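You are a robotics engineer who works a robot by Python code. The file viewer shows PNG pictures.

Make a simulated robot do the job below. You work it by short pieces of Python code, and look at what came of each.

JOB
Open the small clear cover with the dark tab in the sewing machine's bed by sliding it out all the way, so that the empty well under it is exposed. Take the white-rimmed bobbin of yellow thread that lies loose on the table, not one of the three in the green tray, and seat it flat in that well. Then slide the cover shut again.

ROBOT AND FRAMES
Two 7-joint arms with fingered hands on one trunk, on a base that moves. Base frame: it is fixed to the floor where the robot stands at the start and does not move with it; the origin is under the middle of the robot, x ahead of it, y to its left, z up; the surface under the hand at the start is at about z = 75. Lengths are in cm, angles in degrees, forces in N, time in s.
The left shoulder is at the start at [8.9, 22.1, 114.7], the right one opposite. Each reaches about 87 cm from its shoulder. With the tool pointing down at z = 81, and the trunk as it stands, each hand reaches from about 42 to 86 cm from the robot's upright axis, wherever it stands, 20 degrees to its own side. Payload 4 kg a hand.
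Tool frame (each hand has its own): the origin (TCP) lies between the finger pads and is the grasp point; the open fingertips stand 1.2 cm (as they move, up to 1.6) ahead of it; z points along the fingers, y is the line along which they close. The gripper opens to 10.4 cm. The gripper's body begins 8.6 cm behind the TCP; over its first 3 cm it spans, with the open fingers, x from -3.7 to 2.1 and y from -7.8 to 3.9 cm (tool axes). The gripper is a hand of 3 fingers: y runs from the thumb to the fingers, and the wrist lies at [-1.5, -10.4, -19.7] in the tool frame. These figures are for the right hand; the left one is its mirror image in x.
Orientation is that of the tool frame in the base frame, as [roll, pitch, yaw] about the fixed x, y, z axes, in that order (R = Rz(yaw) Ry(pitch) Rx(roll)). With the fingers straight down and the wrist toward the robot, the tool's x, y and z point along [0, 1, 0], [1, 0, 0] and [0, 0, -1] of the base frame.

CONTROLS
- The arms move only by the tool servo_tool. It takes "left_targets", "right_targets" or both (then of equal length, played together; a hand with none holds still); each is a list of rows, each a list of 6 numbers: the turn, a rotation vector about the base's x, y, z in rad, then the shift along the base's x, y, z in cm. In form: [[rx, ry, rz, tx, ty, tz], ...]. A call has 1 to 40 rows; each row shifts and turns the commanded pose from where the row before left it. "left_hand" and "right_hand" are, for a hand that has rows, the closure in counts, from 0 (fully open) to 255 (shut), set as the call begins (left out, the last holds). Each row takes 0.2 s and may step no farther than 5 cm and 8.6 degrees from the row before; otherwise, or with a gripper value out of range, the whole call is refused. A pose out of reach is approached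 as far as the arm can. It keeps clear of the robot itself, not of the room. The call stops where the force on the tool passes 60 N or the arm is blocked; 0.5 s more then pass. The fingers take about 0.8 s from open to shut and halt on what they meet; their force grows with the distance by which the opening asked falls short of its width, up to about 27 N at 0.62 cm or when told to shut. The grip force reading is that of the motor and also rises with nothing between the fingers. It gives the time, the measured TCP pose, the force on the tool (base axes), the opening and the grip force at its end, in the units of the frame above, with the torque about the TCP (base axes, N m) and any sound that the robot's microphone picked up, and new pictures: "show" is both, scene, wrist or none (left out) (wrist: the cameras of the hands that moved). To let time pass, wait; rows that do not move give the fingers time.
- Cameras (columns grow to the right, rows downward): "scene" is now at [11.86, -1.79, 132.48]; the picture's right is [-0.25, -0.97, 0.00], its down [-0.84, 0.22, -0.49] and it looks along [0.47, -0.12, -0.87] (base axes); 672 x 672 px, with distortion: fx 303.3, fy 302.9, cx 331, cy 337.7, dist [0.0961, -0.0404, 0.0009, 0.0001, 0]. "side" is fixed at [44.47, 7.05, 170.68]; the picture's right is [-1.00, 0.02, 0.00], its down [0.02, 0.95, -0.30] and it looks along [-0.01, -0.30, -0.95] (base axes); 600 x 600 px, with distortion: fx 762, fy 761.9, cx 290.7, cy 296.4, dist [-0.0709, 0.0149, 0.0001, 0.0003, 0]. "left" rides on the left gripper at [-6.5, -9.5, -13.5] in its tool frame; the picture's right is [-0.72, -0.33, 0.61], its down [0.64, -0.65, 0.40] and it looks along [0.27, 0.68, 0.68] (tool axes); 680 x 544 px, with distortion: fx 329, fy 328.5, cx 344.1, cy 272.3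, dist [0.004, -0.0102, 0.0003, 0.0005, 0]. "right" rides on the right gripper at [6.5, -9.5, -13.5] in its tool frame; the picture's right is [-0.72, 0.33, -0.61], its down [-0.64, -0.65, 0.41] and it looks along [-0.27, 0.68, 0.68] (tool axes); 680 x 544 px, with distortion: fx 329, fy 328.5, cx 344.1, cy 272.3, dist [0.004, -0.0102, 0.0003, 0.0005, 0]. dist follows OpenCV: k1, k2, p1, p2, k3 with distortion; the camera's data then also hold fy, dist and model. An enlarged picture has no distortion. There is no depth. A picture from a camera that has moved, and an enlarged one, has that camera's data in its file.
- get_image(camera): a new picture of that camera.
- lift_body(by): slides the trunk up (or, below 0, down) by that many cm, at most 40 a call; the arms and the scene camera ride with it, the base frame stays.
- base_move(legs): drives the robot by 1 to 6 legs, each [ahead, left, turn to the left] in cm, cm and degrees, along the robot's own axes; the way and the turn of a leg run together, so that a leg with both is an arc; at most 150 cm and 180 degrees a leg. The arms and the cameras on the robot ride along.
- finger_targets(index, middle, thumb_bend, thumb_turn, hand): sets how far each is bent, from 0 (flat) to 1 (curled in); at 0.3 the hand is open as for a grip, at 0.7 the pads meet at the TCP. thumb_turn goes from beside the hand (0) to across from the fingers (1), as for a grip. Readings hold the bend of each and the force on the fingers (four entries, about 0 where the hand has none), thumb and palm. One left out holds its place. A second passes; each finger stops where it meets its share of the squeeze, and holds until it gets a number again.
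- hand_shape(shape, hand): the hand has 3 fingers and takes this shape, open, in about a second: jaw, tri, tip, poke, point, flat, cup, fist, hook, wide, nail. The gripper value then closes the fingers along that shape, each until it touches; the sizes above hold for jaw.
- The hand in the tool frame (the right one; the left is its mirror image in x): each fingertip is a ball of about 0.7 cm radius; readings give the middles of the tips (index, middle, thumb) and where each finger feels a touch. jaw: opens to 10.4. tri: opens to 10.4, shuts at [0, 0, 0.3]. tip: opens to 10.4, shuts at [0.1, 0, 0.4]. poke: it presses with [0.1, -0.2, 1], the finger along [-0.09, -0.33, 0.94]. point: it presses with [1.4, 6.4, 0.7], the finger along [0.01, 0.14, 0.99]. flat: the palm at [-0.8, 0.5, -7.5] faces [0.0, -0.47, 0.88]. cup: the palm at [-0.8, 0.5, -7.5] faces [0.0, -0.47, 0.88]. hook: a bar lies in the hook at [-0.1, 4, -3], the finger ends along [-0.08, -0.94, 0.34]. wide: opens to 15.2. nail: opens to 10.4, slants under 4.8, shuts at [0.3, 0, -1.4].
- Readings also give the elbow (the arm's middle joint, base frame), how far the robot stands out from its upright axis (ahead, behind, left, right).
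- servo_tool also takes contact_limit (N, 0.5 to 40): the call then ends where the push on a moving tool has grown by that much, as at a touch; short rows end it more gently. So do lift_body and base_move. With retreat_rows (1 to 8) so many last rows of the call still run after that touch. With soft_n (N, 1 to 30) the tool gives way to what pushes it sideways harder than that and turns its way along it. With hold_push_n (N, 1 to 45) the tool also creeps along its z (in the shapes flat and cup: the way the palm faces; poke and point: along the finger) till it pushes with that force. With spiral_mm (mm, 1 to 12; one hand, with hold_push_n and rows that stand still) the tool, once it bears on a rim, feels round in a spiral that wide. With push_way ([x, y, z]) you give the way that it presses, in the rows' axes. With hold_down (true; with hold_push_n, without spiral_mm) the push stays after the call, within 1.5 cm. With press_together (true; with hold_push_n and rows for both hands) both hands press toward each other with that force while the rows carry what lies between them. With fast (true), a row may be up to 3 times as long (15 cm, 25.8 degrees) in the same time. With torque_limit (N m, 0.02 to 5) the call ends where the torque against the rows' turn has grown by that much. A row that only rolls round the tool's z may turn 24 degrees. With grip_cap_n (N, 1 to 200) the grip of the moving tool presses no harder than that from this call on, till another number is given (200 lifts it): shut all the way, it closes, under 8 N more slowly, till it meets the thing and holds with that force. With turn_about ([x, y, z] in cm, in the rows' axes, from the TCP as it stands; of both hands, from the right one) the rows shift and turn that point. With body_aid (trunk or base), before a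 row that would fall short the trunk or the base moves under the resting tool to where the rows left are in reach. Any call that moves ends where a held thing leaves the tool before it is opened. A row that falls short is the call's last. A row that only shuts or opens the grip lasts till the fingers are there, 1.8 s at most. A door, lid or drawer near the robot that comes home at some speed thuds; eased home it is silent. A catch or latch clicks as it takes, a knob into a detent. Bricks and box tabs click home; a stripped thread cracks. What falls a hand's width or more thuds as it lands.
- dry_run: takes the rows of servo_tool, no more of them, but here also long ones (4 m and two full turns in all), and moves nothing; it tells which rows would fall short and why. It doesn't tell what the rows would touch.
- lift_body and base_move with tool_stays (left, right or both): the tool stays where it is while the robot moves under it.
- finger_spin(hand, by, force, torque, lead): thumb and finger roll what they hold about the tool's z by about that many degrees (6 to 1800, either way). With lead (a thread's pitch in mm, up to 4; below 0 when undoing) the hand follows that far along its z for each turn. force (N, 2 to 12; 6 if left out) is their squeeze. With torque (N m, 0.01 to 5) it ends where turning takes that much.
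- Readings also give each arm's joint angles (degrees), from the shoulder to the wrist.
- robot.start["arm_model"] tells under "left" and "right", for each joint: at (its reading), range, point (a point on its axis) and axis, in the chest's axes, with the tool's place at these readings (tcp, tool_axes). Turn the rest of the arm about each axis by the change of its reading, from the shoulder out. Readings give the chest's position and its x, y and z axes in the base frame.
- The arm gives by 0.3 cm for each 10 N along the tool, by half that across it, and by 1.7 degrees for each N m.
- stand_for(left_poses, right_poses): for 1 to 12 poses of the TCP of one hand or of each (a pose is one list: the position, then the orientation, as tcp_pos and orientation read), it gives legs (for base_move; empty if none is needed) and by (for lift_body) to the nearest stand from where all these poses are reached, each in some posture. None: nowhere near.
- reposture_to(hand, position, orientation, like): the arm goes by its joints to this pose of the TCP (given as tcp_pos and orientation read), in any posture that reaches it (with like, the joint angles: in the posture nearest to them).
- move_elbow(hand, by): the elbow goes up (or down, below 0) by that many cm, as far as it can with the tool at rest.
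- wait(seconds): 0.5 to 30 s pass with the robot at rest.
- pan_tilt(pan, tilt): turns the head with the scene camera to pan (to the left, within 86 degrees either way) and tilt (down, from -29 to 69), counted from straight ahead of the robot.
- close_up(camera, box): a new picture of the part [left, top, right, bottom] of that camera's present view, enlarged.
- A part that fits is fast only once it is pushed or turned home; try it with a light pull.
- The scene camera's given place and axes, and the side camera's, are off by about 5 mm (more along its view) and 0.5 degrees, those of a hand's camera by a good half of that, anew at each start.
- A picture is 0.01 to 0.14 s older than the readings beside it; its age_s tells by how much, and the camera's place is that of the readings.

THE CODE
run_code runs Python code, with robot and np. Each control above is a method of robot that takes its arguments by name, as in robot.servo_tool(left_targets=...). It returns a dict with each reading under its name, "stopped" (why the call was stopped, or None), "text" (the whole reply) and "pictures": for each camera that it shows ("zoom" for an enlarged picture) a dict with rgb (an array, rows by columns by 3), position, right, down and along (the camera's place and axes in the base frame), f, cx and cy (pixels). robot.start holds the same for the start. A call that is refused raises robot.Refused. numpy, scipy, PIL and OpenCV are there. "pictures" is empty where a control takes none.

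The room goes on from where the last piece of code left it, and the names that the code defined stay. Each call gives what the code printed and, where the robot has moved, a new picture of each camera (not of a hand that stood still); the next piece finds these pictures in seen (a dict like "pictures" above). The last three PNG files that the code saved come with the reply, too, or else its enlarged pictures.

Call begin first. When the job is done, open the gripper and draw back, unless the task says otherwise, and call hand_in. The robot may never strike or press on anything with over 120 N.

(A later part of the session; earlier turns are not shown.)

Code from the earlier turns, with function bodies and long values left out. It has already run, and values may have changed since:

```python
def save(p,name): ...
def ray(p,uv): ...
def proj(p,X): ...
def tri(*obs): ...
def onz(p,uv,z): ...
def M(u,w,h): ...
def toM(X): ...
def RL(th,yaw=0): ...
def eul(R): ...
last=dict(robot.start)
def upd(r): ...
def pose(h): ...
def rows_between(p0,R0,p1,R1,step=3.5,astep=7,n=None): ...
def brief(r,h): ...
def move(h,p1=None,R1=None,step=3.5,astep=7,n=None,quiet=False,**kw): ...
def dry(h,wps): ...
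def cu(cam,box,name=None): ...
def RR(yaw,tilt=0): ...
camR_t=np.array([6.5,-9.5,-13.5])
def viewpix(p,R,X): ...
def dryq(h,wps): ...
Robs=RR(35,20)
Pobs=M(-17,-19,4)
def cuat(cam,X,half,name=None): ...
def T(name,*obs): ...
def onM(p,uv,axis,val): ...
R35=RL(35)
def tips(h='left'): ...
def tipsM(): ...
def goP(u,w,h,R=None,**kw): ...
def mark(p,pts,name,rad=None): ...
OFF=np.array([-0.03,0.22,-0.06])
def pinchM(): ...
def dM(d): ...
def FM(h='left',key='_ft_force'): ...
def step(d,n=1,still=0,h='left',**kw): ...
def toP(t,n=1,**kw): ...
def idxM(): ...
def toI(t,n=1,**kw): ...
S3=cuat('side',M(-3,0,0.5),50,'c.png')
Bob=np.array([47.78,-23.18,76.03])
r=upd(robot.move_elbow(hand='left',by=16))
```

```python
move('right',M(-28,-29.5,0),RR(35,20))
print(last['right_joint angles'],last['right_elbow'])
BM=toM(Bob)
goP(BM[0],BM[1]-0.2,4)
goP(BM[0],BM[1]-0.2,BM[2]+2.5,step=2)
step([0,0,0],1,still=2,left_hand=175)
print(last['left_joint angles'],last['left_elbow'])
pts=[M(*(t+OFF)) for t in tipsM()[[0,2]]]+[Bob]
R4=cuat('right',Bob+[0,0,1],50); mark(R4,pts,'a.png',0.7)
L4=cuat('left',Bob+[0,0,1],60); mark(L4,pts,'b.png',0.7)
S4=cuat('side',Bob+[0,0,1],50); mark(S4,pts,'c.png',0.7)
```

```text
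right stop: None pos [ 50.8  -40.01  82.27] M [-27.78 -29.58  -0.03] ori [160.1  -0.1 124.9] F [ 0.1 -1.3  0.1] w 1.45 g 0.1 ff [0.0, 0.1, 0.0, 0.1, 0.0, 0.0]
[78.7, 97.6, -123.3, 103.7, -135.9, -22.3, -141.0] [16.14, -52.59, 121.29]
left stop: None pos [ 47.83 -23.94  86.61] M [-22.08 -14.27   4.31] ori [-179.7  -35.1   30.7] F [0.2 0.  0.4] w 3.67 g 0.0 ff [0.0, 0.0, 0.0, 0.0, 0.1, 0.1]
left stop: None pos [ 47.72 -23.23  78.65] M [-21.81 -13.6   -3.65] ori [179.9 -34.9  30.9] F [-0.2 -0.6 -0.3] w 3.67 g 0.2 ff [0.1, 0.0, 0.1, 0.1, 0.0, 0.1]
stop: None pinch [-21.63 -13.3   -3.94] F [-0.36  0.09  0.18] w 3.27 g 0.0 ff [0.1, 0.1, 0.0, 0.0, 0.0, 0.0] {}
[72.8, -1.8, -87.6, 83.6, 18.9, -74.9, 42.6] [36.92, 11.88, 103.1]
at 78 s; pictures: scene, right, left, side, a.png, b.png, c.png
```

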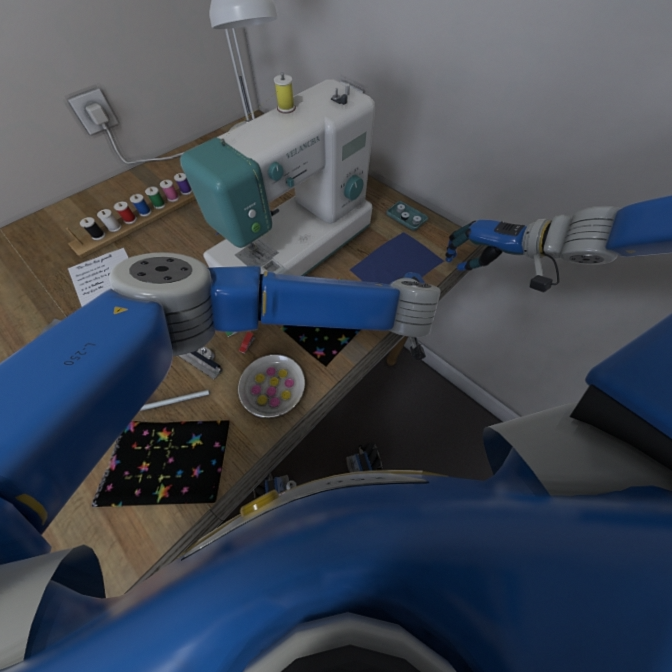

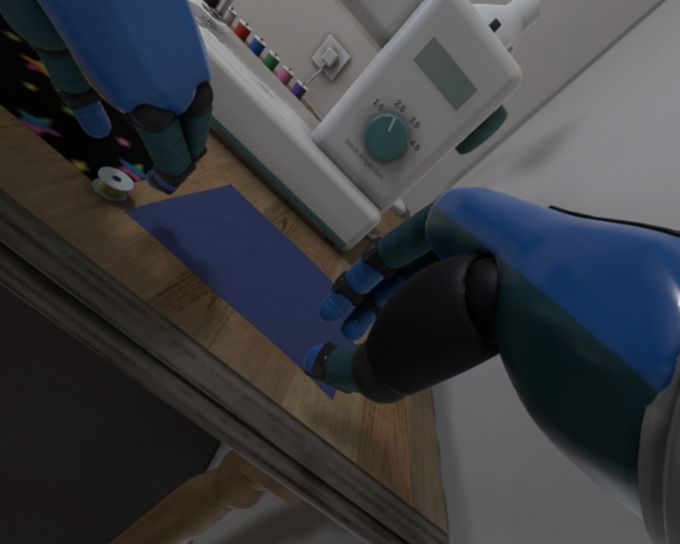

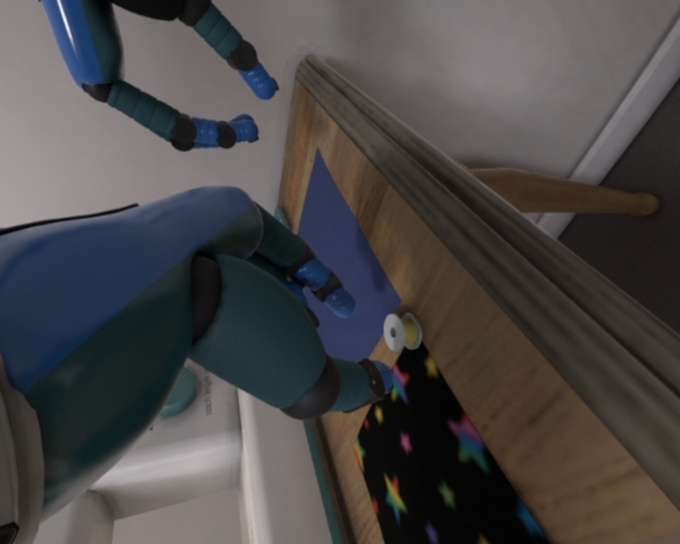

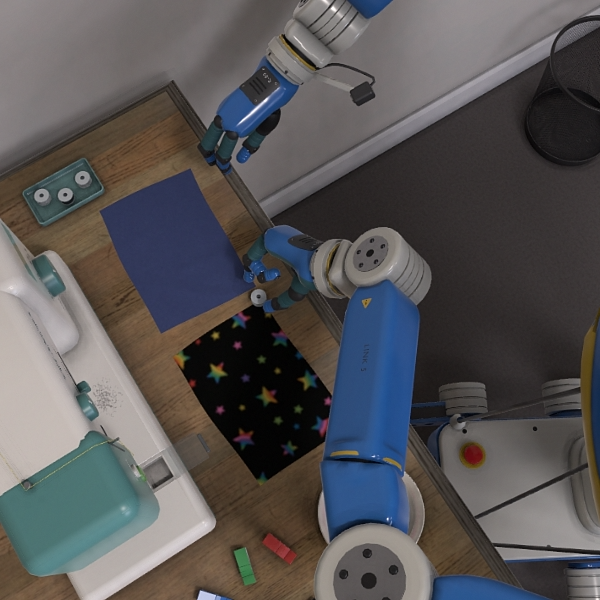

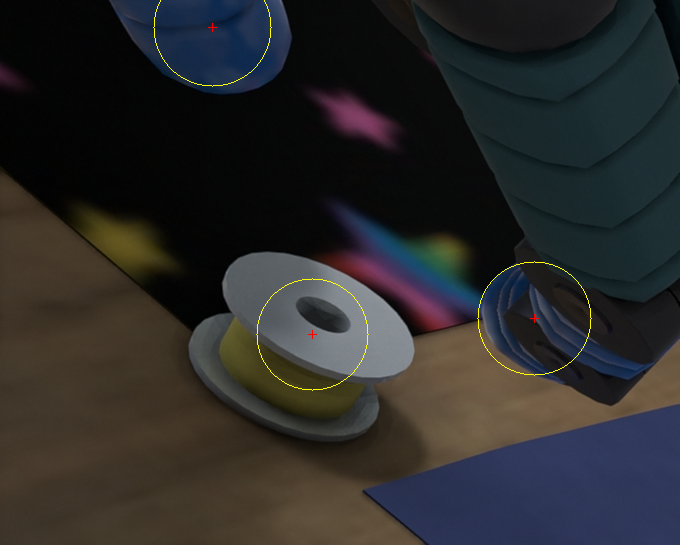

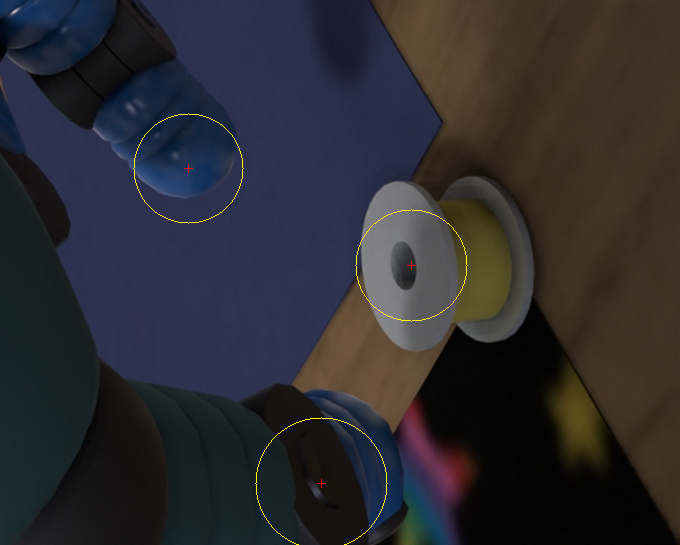

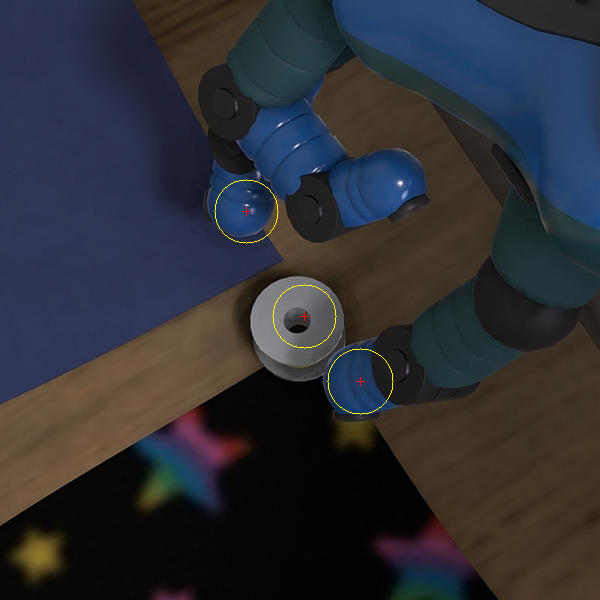

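```python
Xb=T('bob top',(R4,(322,315)),(L4,(403,265)),(S4,(297,320)))
Xbb=T('bob bottom flange',(R4,(284,377)),(L4,(481,259)),(S4,(299,336)))
Xt=T('thumb',(R4,(226,31)),(L4,(336,462)),(S4,(358,378)))
Xi=T('index',(R4,(542,322)),(L4,(182,146)),(S4,(243,206)))
print(tipsM()+OFF)
print('rel',toM(Xb)-(toM(Xt)+toM(Xi))/2, 'vs model',toM(Xb)-pinchM())
d=(Xb-R4['position'])@np.array(R4['along']); print('dia',np.hypot(414-223,365-270)/R4['f']*d, 94.5/S4['f']*((Xb-S4['position'])@np.array(S4['along'])))
T('blue corner',(R4,(364,491)),(L4,(442,122)),(S4,(283,260)))
```

```text
bob top [-21.61 -13.56  -6.13] [0.09 0.13 0.07]
bob bottom flange [-21.6  -13.53  -7.26] [0.09 0.12 0.07]
thumb [-21.67 -11.14  -3.97] [0.16 0.16 0.02]
index [-21.69 -15.75  -3.95] [0.05 0.12 0.09]
[[-21.62 -15.58  -3.99]
 [-23.76 -12.95   0.68]
 [-21.65 -11.02  -3.89]]
rel [ 0.07 -0.11 -2.17] vs model [ 0.03 -0.26 -2.19]
dia 2.6718088732940726 2.0518119645630732
blue corner [-22.24 -15.28  -7.34] [0.1  0.15 0.08]
at 78 s; pictures: none, as the robot has not moved
```

```python
step([0.05,-0.13,-1.6],4,still=1)
r=step([0,0,-0.65],6,still=2,contact_limit=1.5)
def look3(X,hr=50,hl=60,hs=50):
    return cuat('right',X,hr,'a.png'),cuat('left',X,hl,'b.png'),cuat('side',X,hs,'c.png')
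R5,L5,S5=look3(Xb)
```

```text
stop: None pinch [-21.65 -13.45  -5.48] F [ 1.39 -0.6  -0.1 ] w 3.27 g 0.0 ff [0.0, 0.0, 0.1, 0.1, 0.0, 0.0] {}
stop: None pinch [-21.65 -13.58  -6.18] F [0.05 0.01 0.35] w 3.27 g 0.0 ff [0.0, 0.0, 0.1, 0.1, 0.1, 0.0] {}
at 81 s; pictures: scene, left, side, a.png, b.png, c.png
```

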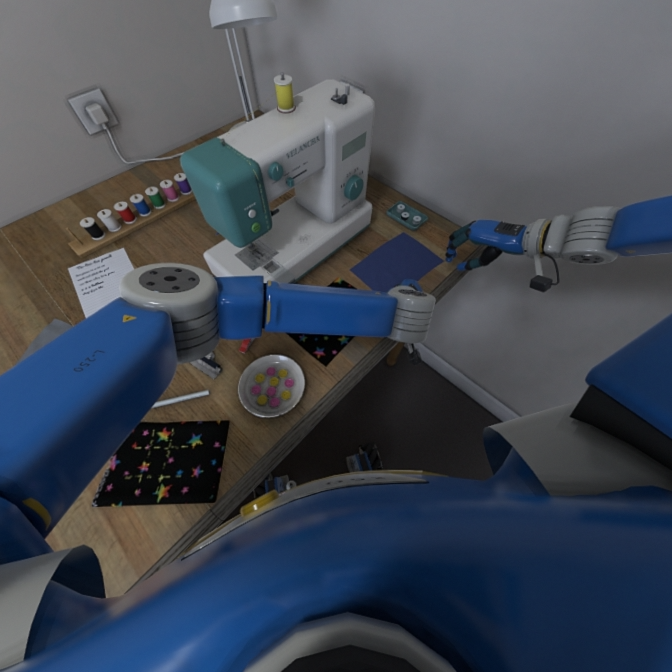

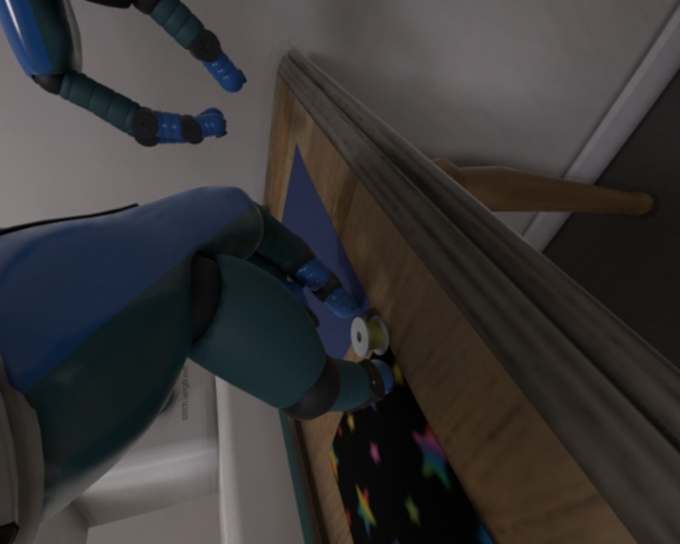

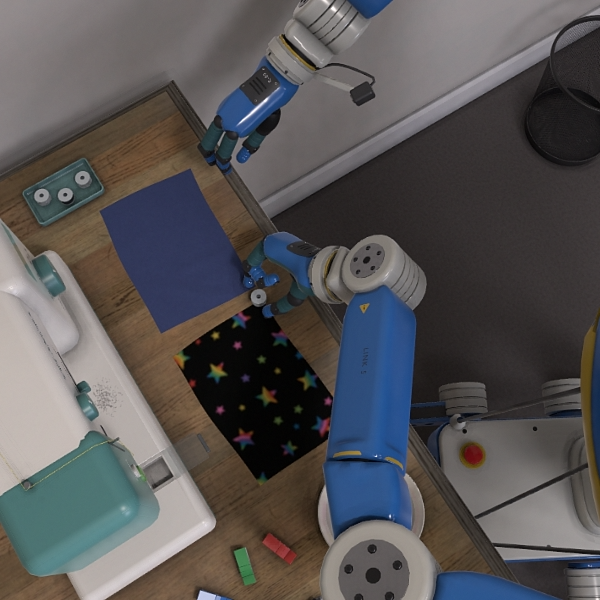

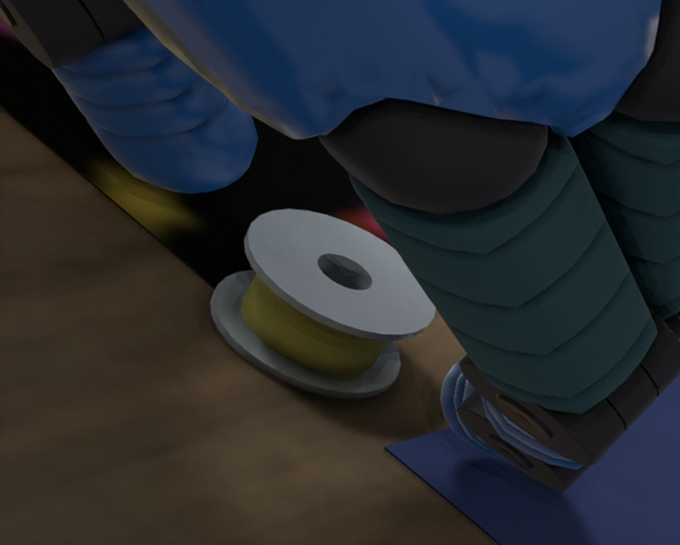

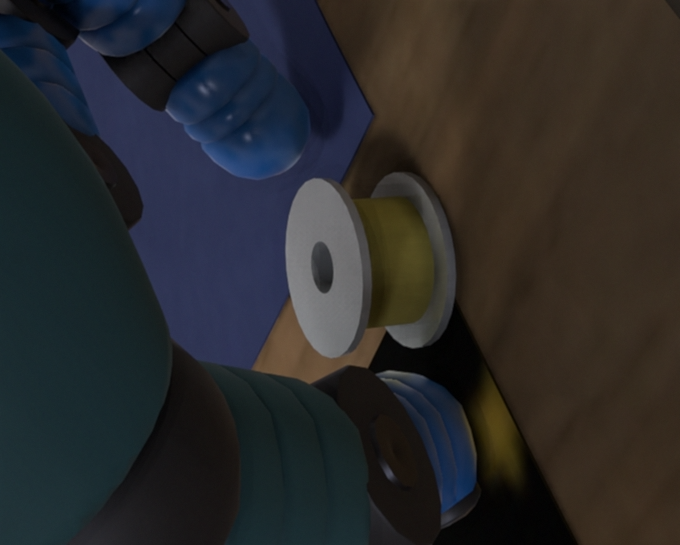

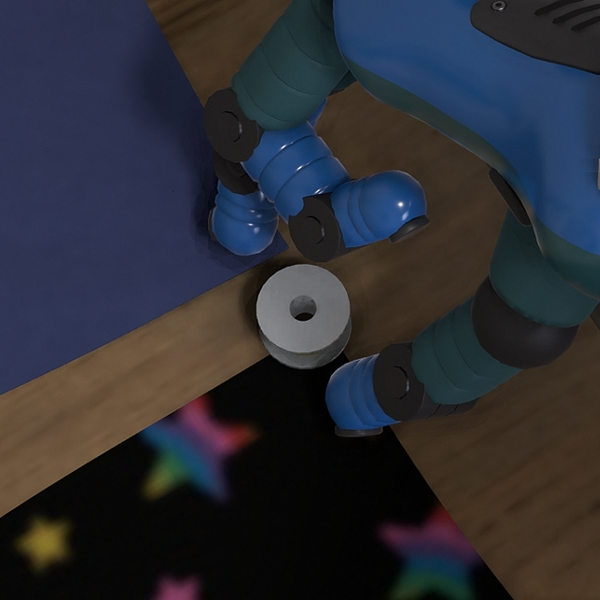

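```python
Xb=T('bob top',(R5,(344,271)),(L5,(322,267)),(S5,(302,308)))
Xt=T('thumb',(R5,(193,129)),(L5,(407,441)),(S5,(360,395)))
Xi=T('index',(R5,(503,405)),(L5,(255,124)),(S5,(245,224)))
print('rel',toM(Xb)-(toM(Xt)+toM(Xi))/2)
```

```text
bob top [-21.59 -13.58  -5.98] [0.07 0.13 0.11]
thumb [-21.56 -11.25  -5.99] [0.06 0.11 0.08]
index [-21.56 -15.91  -5.98] [0.06 0.15 0.13]
rel [-0.03  0.    0.  ]
at 81 s; pictures: none, as the robot has not moved
```

```python
r=step([0,0,-0.25],3,still=2,contact_limit=1.5)
r=step([0,0,0],1,still=8,left_hand=255,grip_cap_n=4)
print(last['left_fingertips'],last.get('left_touch'))
r=step([0,0,0],1,still=5)
print(last['left_fingertips'],last.get('left_touch'))
R5,L5,S5=look3(Xb)
```

```text
stop: None pinch [-21.62 -13.65  -6.54] F [-0.02  0.34  0.9 ] w 3.27 g 0.0 ff [0.0, 0.0, 0.0, 0.0, 0.9, 0.0] {'left_touch': [None, None, [-0.28, -2.74, 1.29]]}
stop: None pinch [-21.7  -13.72  -6.57] F [-0.09 -0.07  1.12] w 1.56 g 2.9 ff [4.1, 0.0, 0.0, 0.1, 3.3, 0.0] {'left_touch': [[-0.06, 1.25, 0.64], None, [-0.02, -1.05, 0.44]]}
[[-0.18, 1.57, 0.41], [0.95, -0.48, -5.18], [0.01, -1.54, 0.28]] [[-0.06, 1.25, 0.64], None, [-0.02, -1.05, 0.44]]
stop: None pinch [-21.7  -13.72  -6.57] F [-0.11 -0.28  1.58] w 1.56 g 3.1 ff [4.1, 0.0, 0.0, 0.0, 3.3, 0.0] {'left_touch': [[-0.17, 1.32, 0.78], None, [0.02, -0.97, 0.42]]}
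[[-0.18, 1.57, 0.41], [0.95, -0.48, -5.18], [0.01, -1.54, 0.28]] [[-0.17, 1.32, 0.78], None, [0.02, -0.97, 0.42]]
at 86 s; pictures: scene, left, side, a.png, b.png, c.png
```

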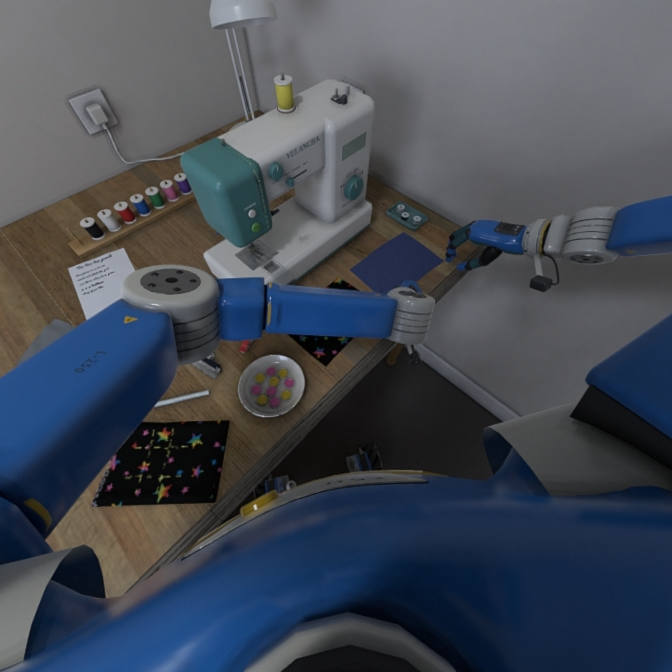

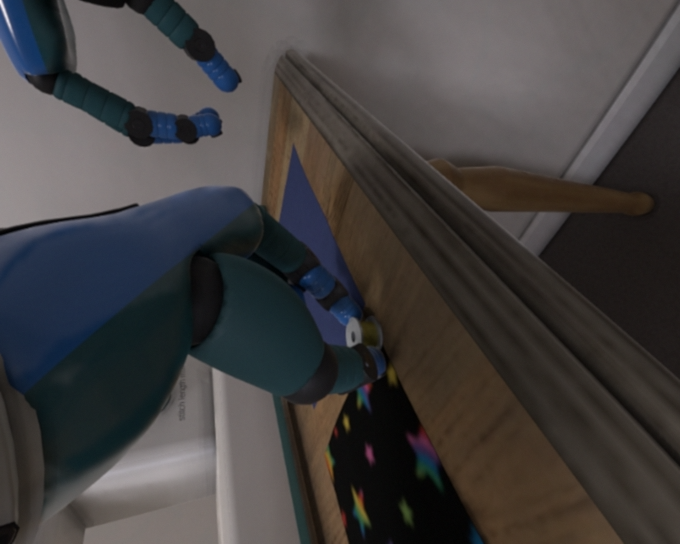

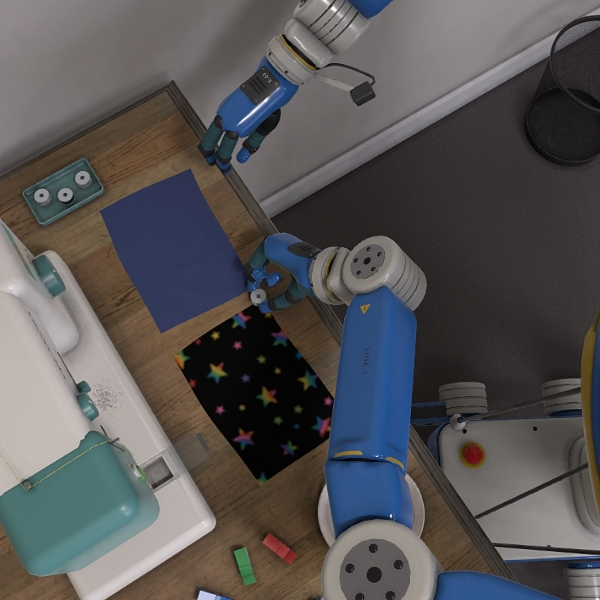

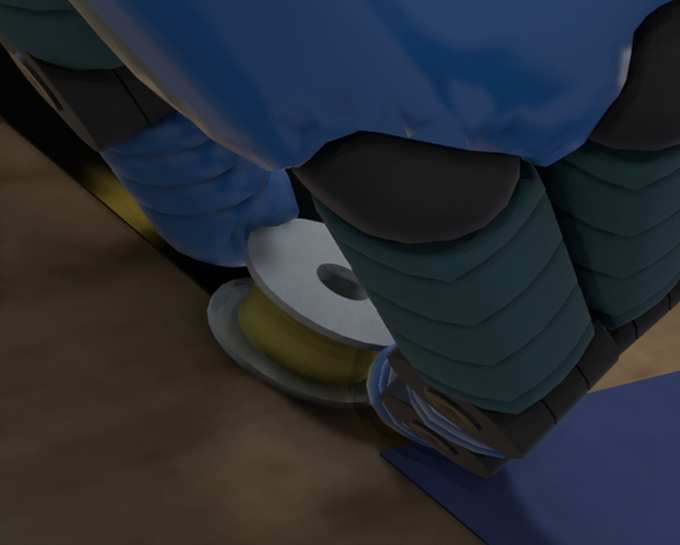

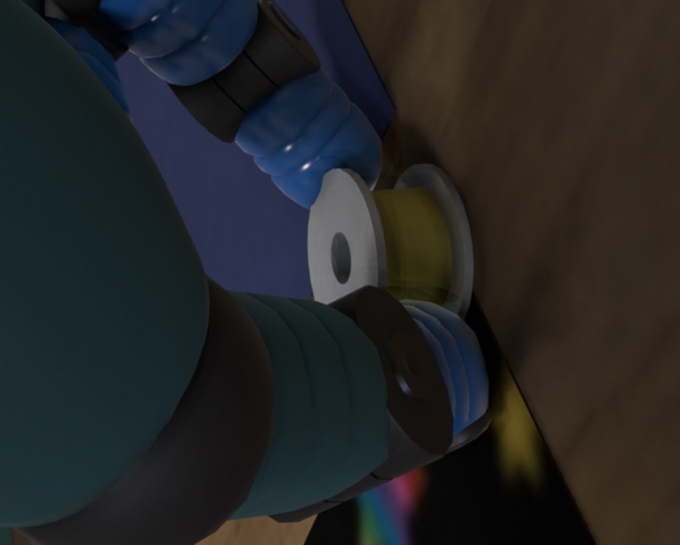

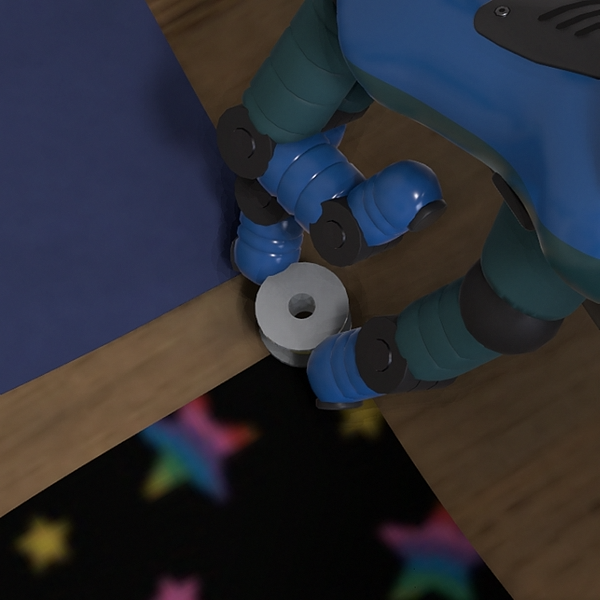

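```python
r=step([0,0,2.0],6,still=3)
print(last['left_fingertips'],last.get('left_touch'))
R5,L5,S5=look3(Xb+[0,0,1.5])
```

```text
stop: None pinch [-21.62 -13.59  -4.49] F [ 0.36 -0.17 -0.03] w 1.56 g 3.1 ff [3.0, 0.1, 0.0, 0.0, 3.0, 0.0] {'left_touch': [[0.03, 1.05, 0.49], None, [0.01, -0.95, 0.33]]}
[[-0.18, 1.57, 0.41], [0.95, -0.48, -5.18], [0.01, -1.54, 0.28]] [[0.03, 1.05, 0.49], None, [0.01, -0.95, 0.33]]
at 88 s; pictures: scene, left, side, a.png, b.png, c.png
```

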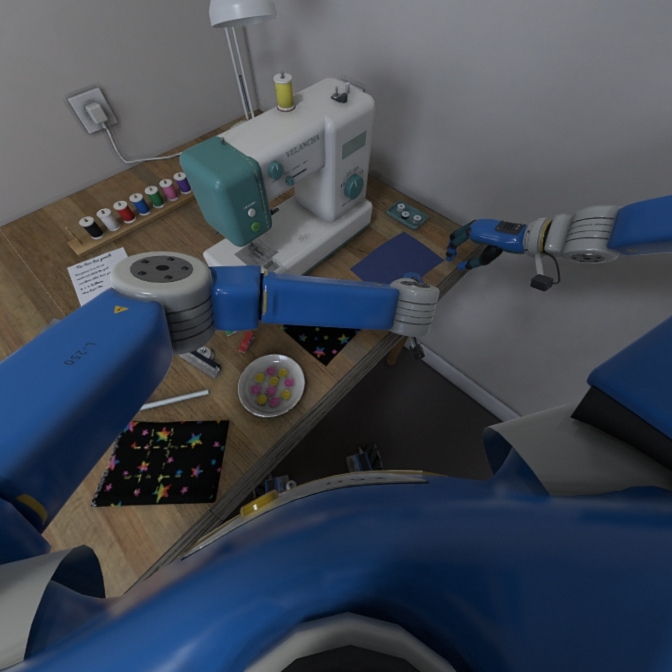

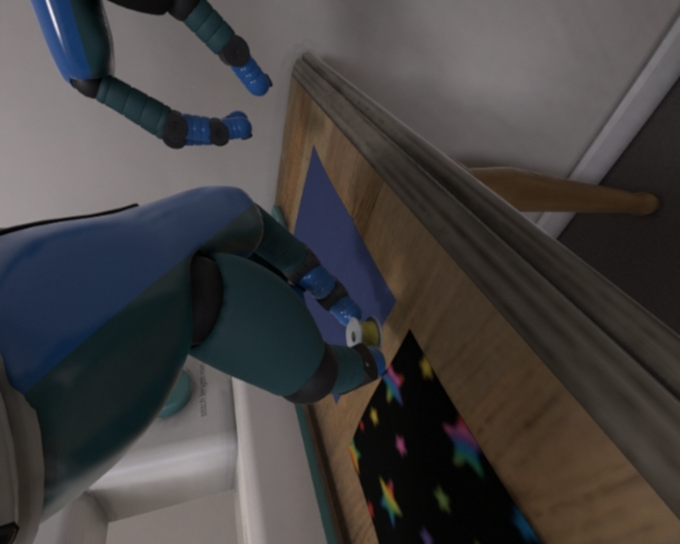

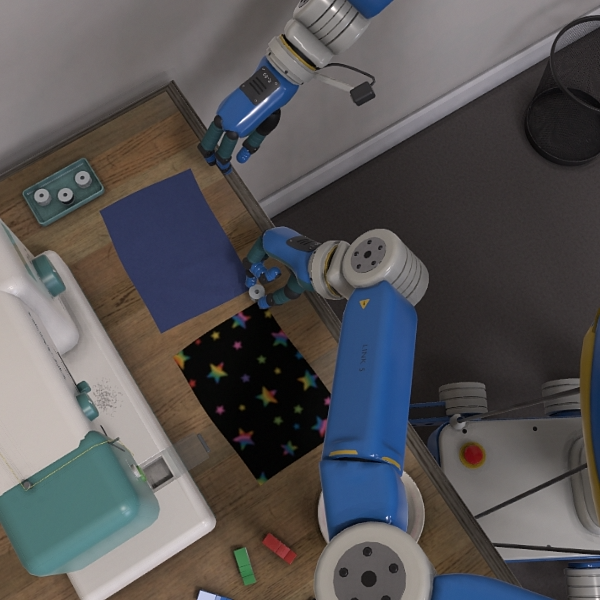

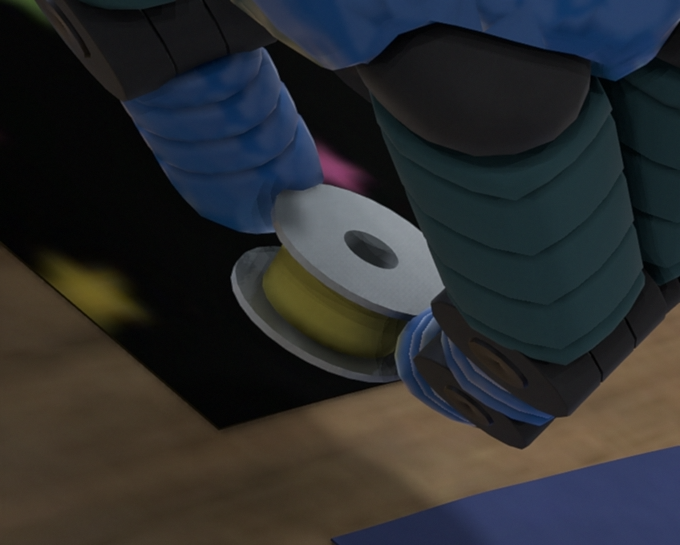

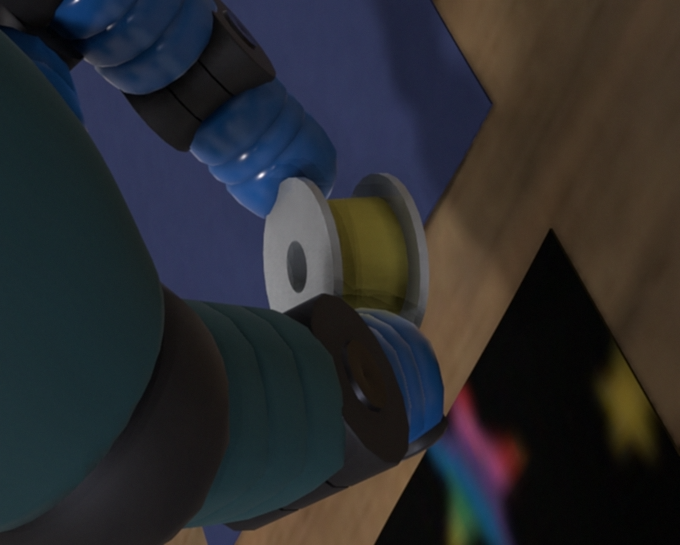

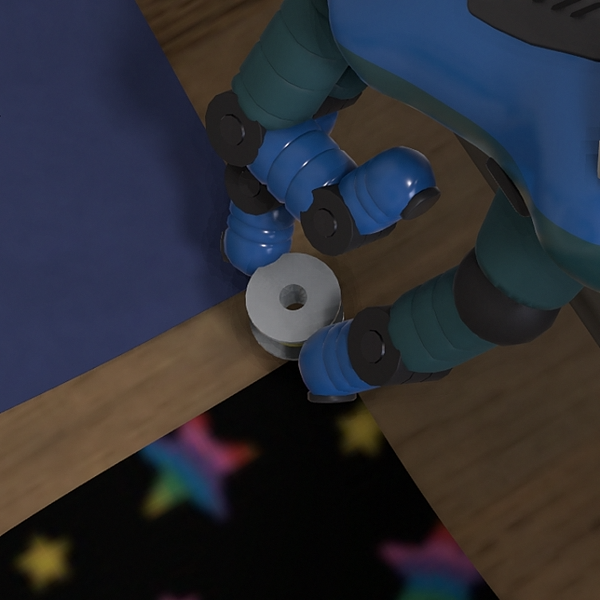

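```python
Xb=T('bob top',(R5,(371,249)),(L5,(297,267)),(S5,(293,297)))
print('bob-pinch',toM(Xb)-pinchM())
toP([-14,-8,-1],8)
toP([-10,-3,3.5],7)
toP([-3.5,0,3.2],7,still=2)
move('right',M(-20,-21,5),Robs)
move('right',Pobs,Robs)
print(last['left_joint angles'],last['left_elbow'])
R6,L6,S6=look3(M(-1.5,0,1.5),50,70,50)
```

```text
bob top [-21.51 -13.67  -4.02] [0.06 0.14 0.12]
bob-pinch [ 0.11 -0.08  0.48]
stop: None pinch [-13.93  -8.    -0.94] F [ 0.19  0.12 -0.9 ] w 1.55 g 3.1 ff [3.0, 0.0, 0.0, 0.0, 3.0, 0.0] {'left_touch': [[-0.04, 1.17, 0.55], None, [-0.06, -0.87, 0.28]]}
stop: None pinch [-10.33  -3.03   3.59] F [ 0.41 -0.48 -0.7 ] w 1.53 g 3.3 ff [3.0, 0.0, 0.0, 0.0, 3.2, 0.1] {'left_touch': [[-0.04, 1.15, 0.38], None, [-0.2, -0.86, 0.33]]}
stop: None pinch [-3.48 -0.01  3.13] F [-0.19  0.24 -0.38] w 1.49 g 3.0 ff [3.1, 0.0, 0.0, 0.0, 3.3, 0.0] {'left_touch': [[-0.01, 1.14, 0.45], None, [-0.09, -0.88, 0.34]]}
right stop: None pos [ 52.88 -28.43  87.28] M [-20.05 -20.71   4.98] ori [160.2  -0.1 124.9] F [ 0.2 -0.4 -0.1] w 1.45 g 0.1 ff [0.1, 0.1, 0.2, 0.0, 0.1, 0.0]
right stop: None pos [ 54.65 -25.32  86.21] M [-16.94 -18.95   3.91] ori [159.9   0.2 124.9] F [ 0.  -0.2 -0.3] w 1.45 g 0.0 ff [0.1, 0.0, 0.0, 0.1, 0.0, 0.1]
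[74.4, 38.6, -83.2, 112.2, 27.1, -65.6, 34.3] [38.64, 33.14, 109.6]
at 96 s; pictures: scene, right, left, side, a.png, b.png, c.png
```

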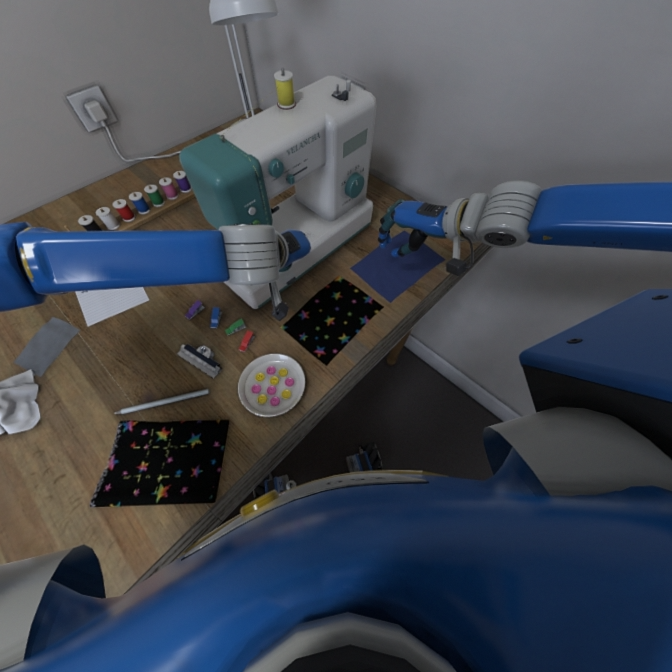

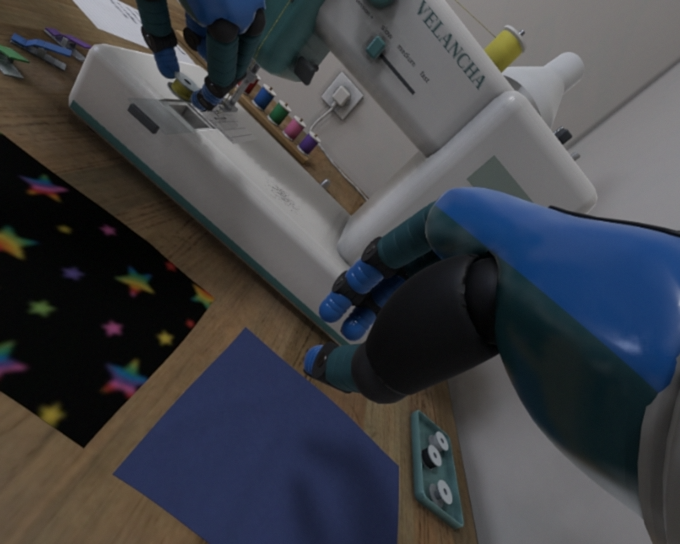

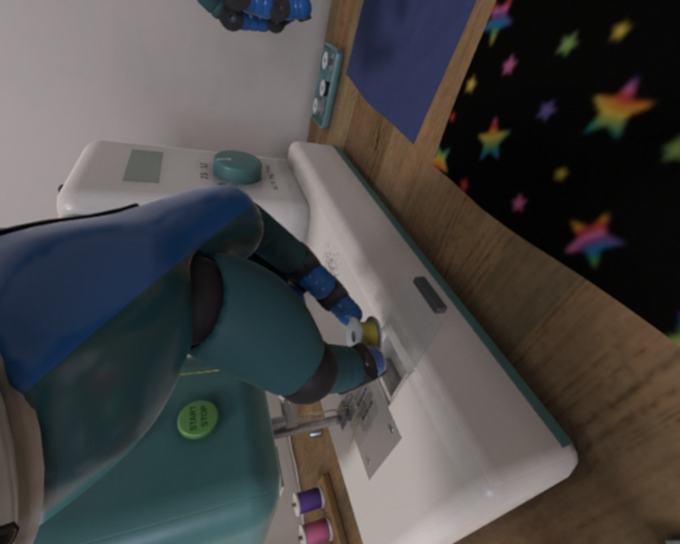

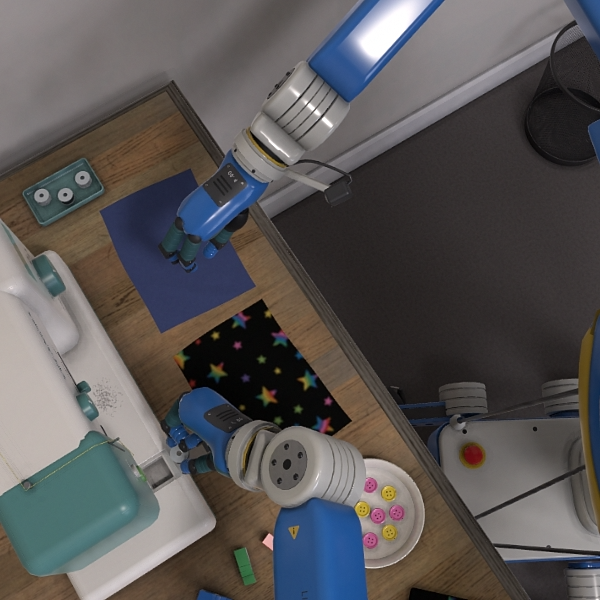

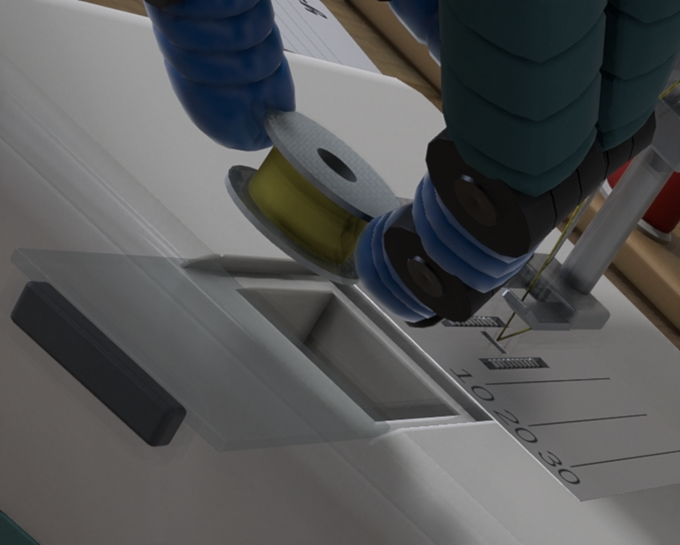

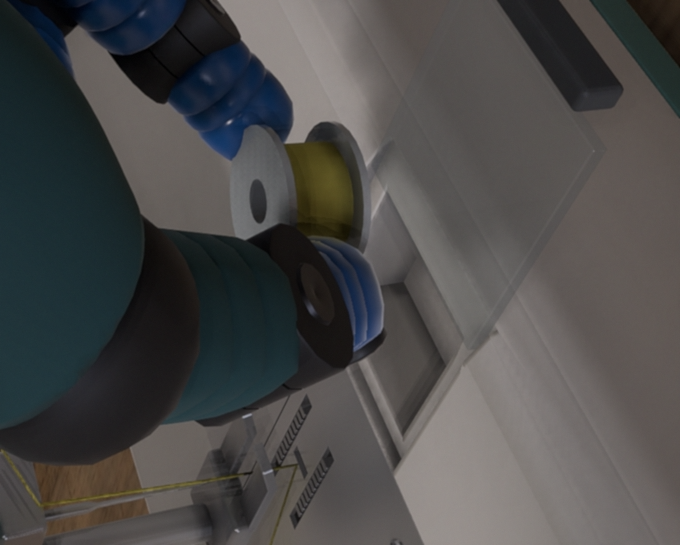

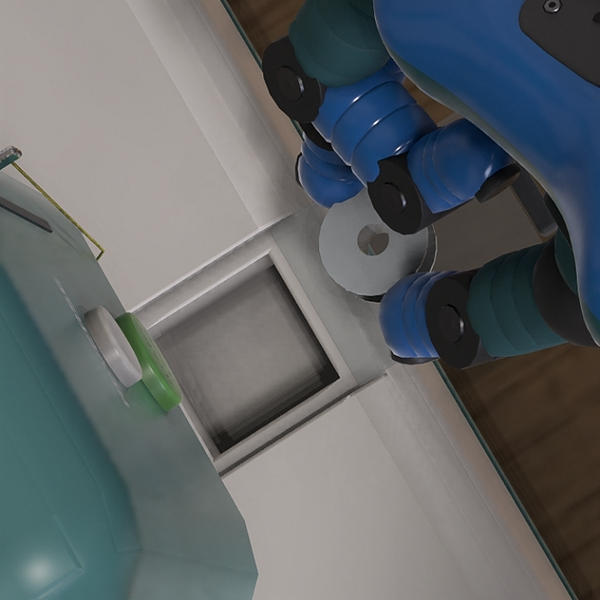

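```python
Xb=T('bob top',(R6,(337,165)),(L6,(258,201)),(S6,(373,239)))
Xbb=T('bob bot',(R6,(296,224)),(L6,(337,188)),(S6,(384,249)))
ax=toM(Xb)-toM(Xbb); print('axis',ax,np.degrees(np.arctan2(ax[:2],ax[2])))
T('well FL',(R6,(237,290)),(S6,(340,377)),(L6,(447,366)))
T('well BL',(R6,(335,293)),(S6,(220,452)),(L6,(404,440)))
T('well FR',(R6,(375,420)),(S6,(271,252)),(L6,(386,190)))
for h in (8,10,12): print(h,[onM(S6,uv,2,h) for uv in [(377,50),(440,105),(520,170),(570,270),(535,260)]])
print('PIP',[onM(S6,(262,70),2,h) for h in (5,7,9)])
print('btn',toM([59.08,0.6,93.34]))
Sw=cuat('side',M(-4,0,10),90,'c.png')
Rw=cuat('right',M(-4,0,10),110,'a.png')
```

```text
bob top [-3.41 -0.04  3.44] [0.04 0.09 0.07]
bob bot [-3.45  0.02  2.3 ] [0.08 0.16 0.12]
axis [ 0.04 -0.05  1.14] [ 2.22 -2.6 ]
well FL [-1.19  1.42  0.09] [0.15 0.11 0.22]
well BL [1.37 1.35 0.01] [0.06 0.03 0.03]
well FR [-1.36 -1.46 -0.01] [0.03 0.07 0.07]
8 [array([-5.37, -2.08,  8.  ]), array([-5.83, -0.64,  8.  ]), array([-6.45,  1.11,  8.  ]), array([-6.32,  3.08,  8.  ]), array([-5.89,  2.6 ,  8.  ])]
10 [array([-5.46, -1.68, 10.  ]), array([-5.91, -0.27, 10.  ]), array([-6.52,  1.43, 10.  ]), array([-6.39,  3.35, 10.  ]), array([-5.96,  2.89, 10.  ])]
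12 [array([-5.55, -1.28, 12.  ]), array([-5.99,  0.09, 12.  ]), array([-6.58,  1.75, 12.  ]), array([-6.45,  3.63, 12.  ]), array([-6.04,  3.17, 12.  ])]
PIP [array([-3.25, -3.5 ,  5.  ]), array([-3.39, -3.08,  7.  ]), array([-3.53, -2.66,  9.  ])]
btn [ 0.18  1.01 11.04]
at 96 s; pictures: c.png, a.png
```

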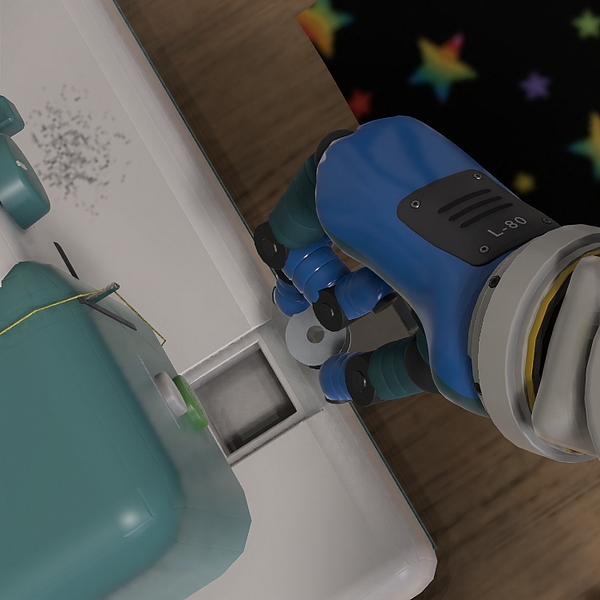

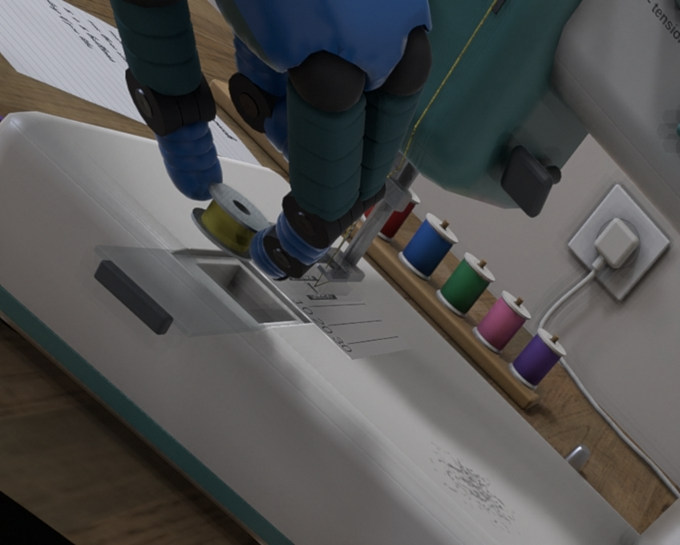

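```python
step([0.8,0.0,-1.1],3)
r=step([2.62,0.0,-0.1],10,still=3,contact_limit=3)
R7,L7,S7=look3(M(0,0,1),45,55,50)
```

```text
stop: None pinch [-2.44 -0.03  2.01] F [-0.14  0.55 -0.1 ] w 1.48 g 3.4 ff [3.2, 0.0, 0.0, 0.1, 3.3, 0.0] {'left_touch': [[-0.07, 1.11, 0.49], None, [-0.01, -0.87, 0.29]]}
stop: None pinch [0.2  0.13 1.93] F [ 0.2   0.21 -0.04] w 1.48 g 2.9 ff [3.2, 0.0, 0.0, 0.1, 3.3, 0.1] {'left_touch': [[-0.02, 1.12, 0.45], None, [-0.04, -0.85, 0.3]]}
at 100 s; pictures: scene, left, side, a.png, b.png, c.png
```

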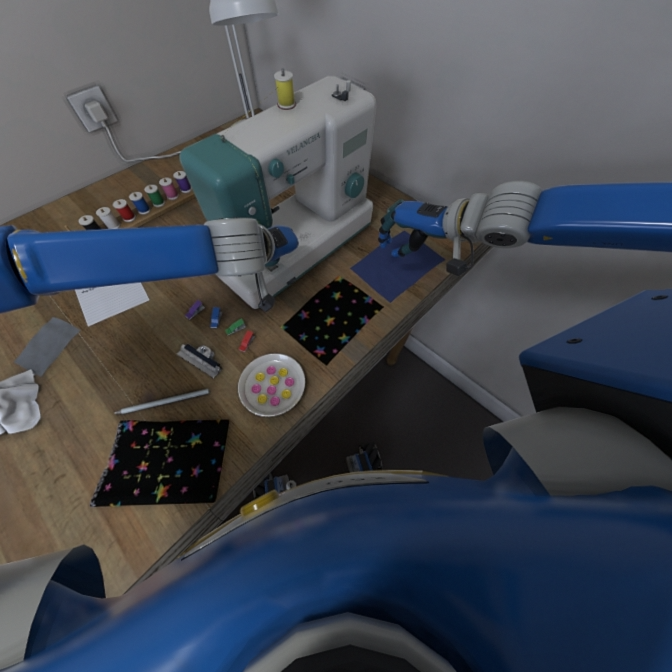

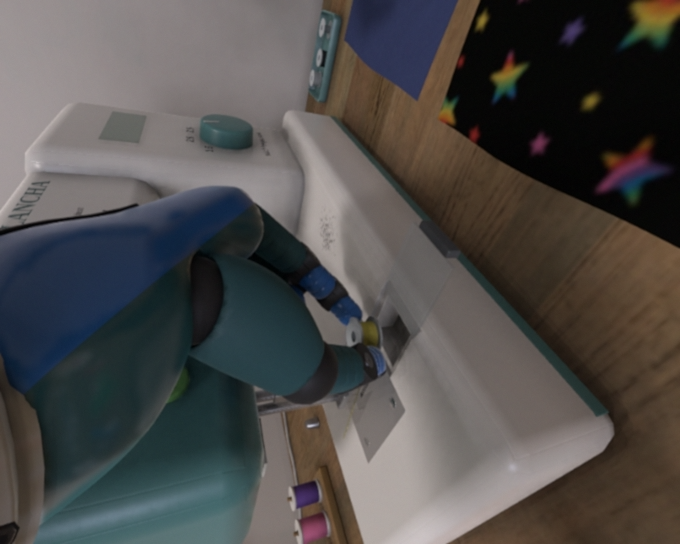

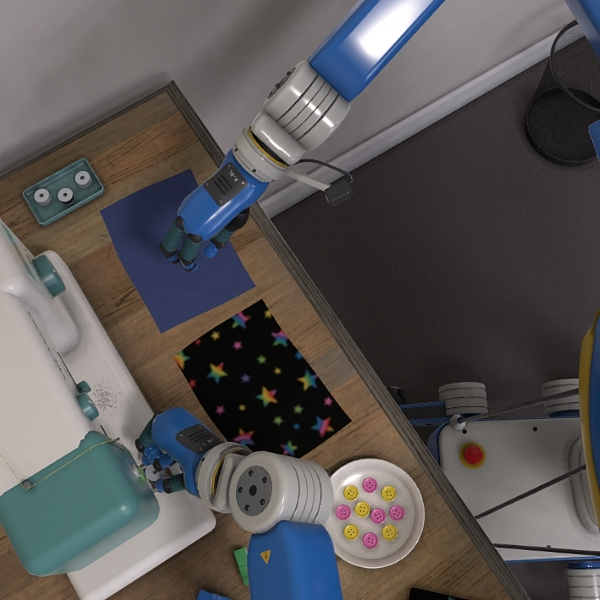

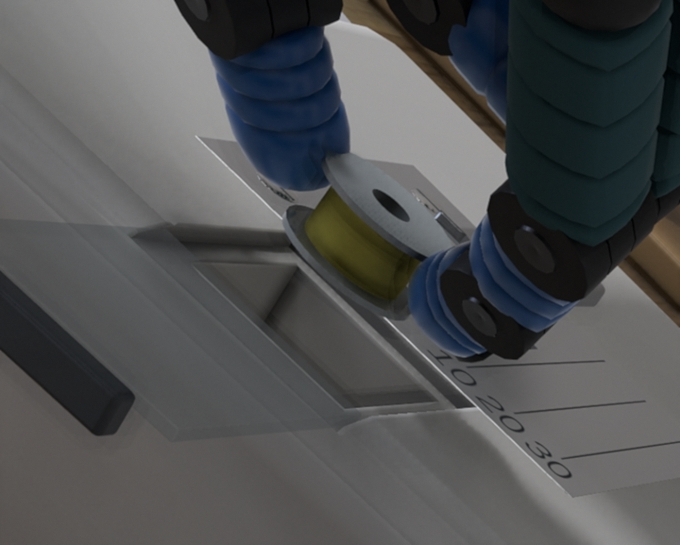

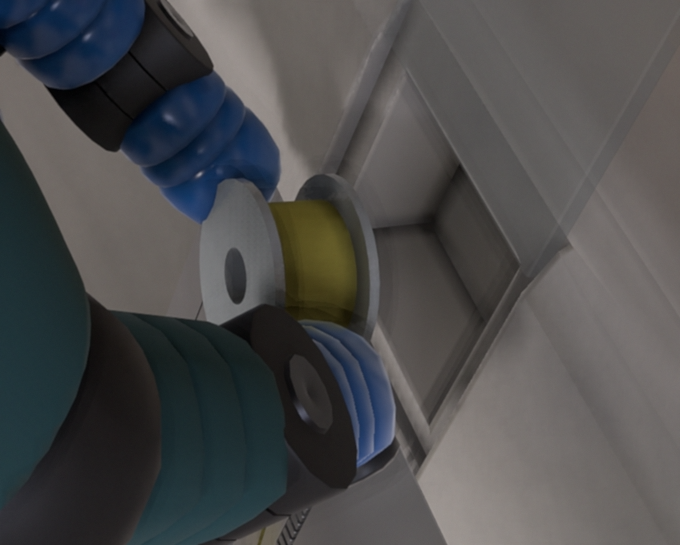

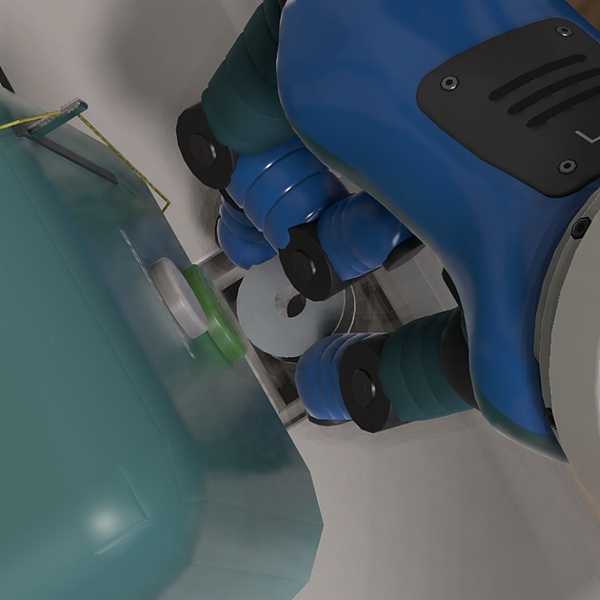

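```python
Xb=T('bob top',(R7,(391,205)),(L7,(235,276)),(S7,(291,302)))
Xbb=T('bob bot',(R7,(350,263)),(L7,(335,260)),(S7,(301,312)))
c=[T('well FL',(R7,(193,262)),(L7,(521,270))),T('well BL',(R7,(299,265)),(L7,(429,425)),(S7,(288,403))),T('well FR',(R7,(344,408)),(L7,(407,70)))]
print('centre',toM((c[1]+c[2])/2))
print('two cams only',toM(tri((R7,(391,205)),(L7,(235,276)))[0]))
```

```text
bob top [0.01 0.01 2.31] [0.03 0.13 0.14]
bob bot [0.01 0.06 1.15] [0.07 0.22 0.19]
well FL [-1.38  1.24  0.  ] [0.07 0.07]
well BL [1.3  1.29 0.05] [0.08 0.05 0.09]
well FR [-1.51 -1.57  0.04] [0.06 0.06]
centre [-0.1  -0.14  0.05]
two cams only [-0.13 -0.05  2.36]
at 100 s; pictures: none, as the robot has not moved
```

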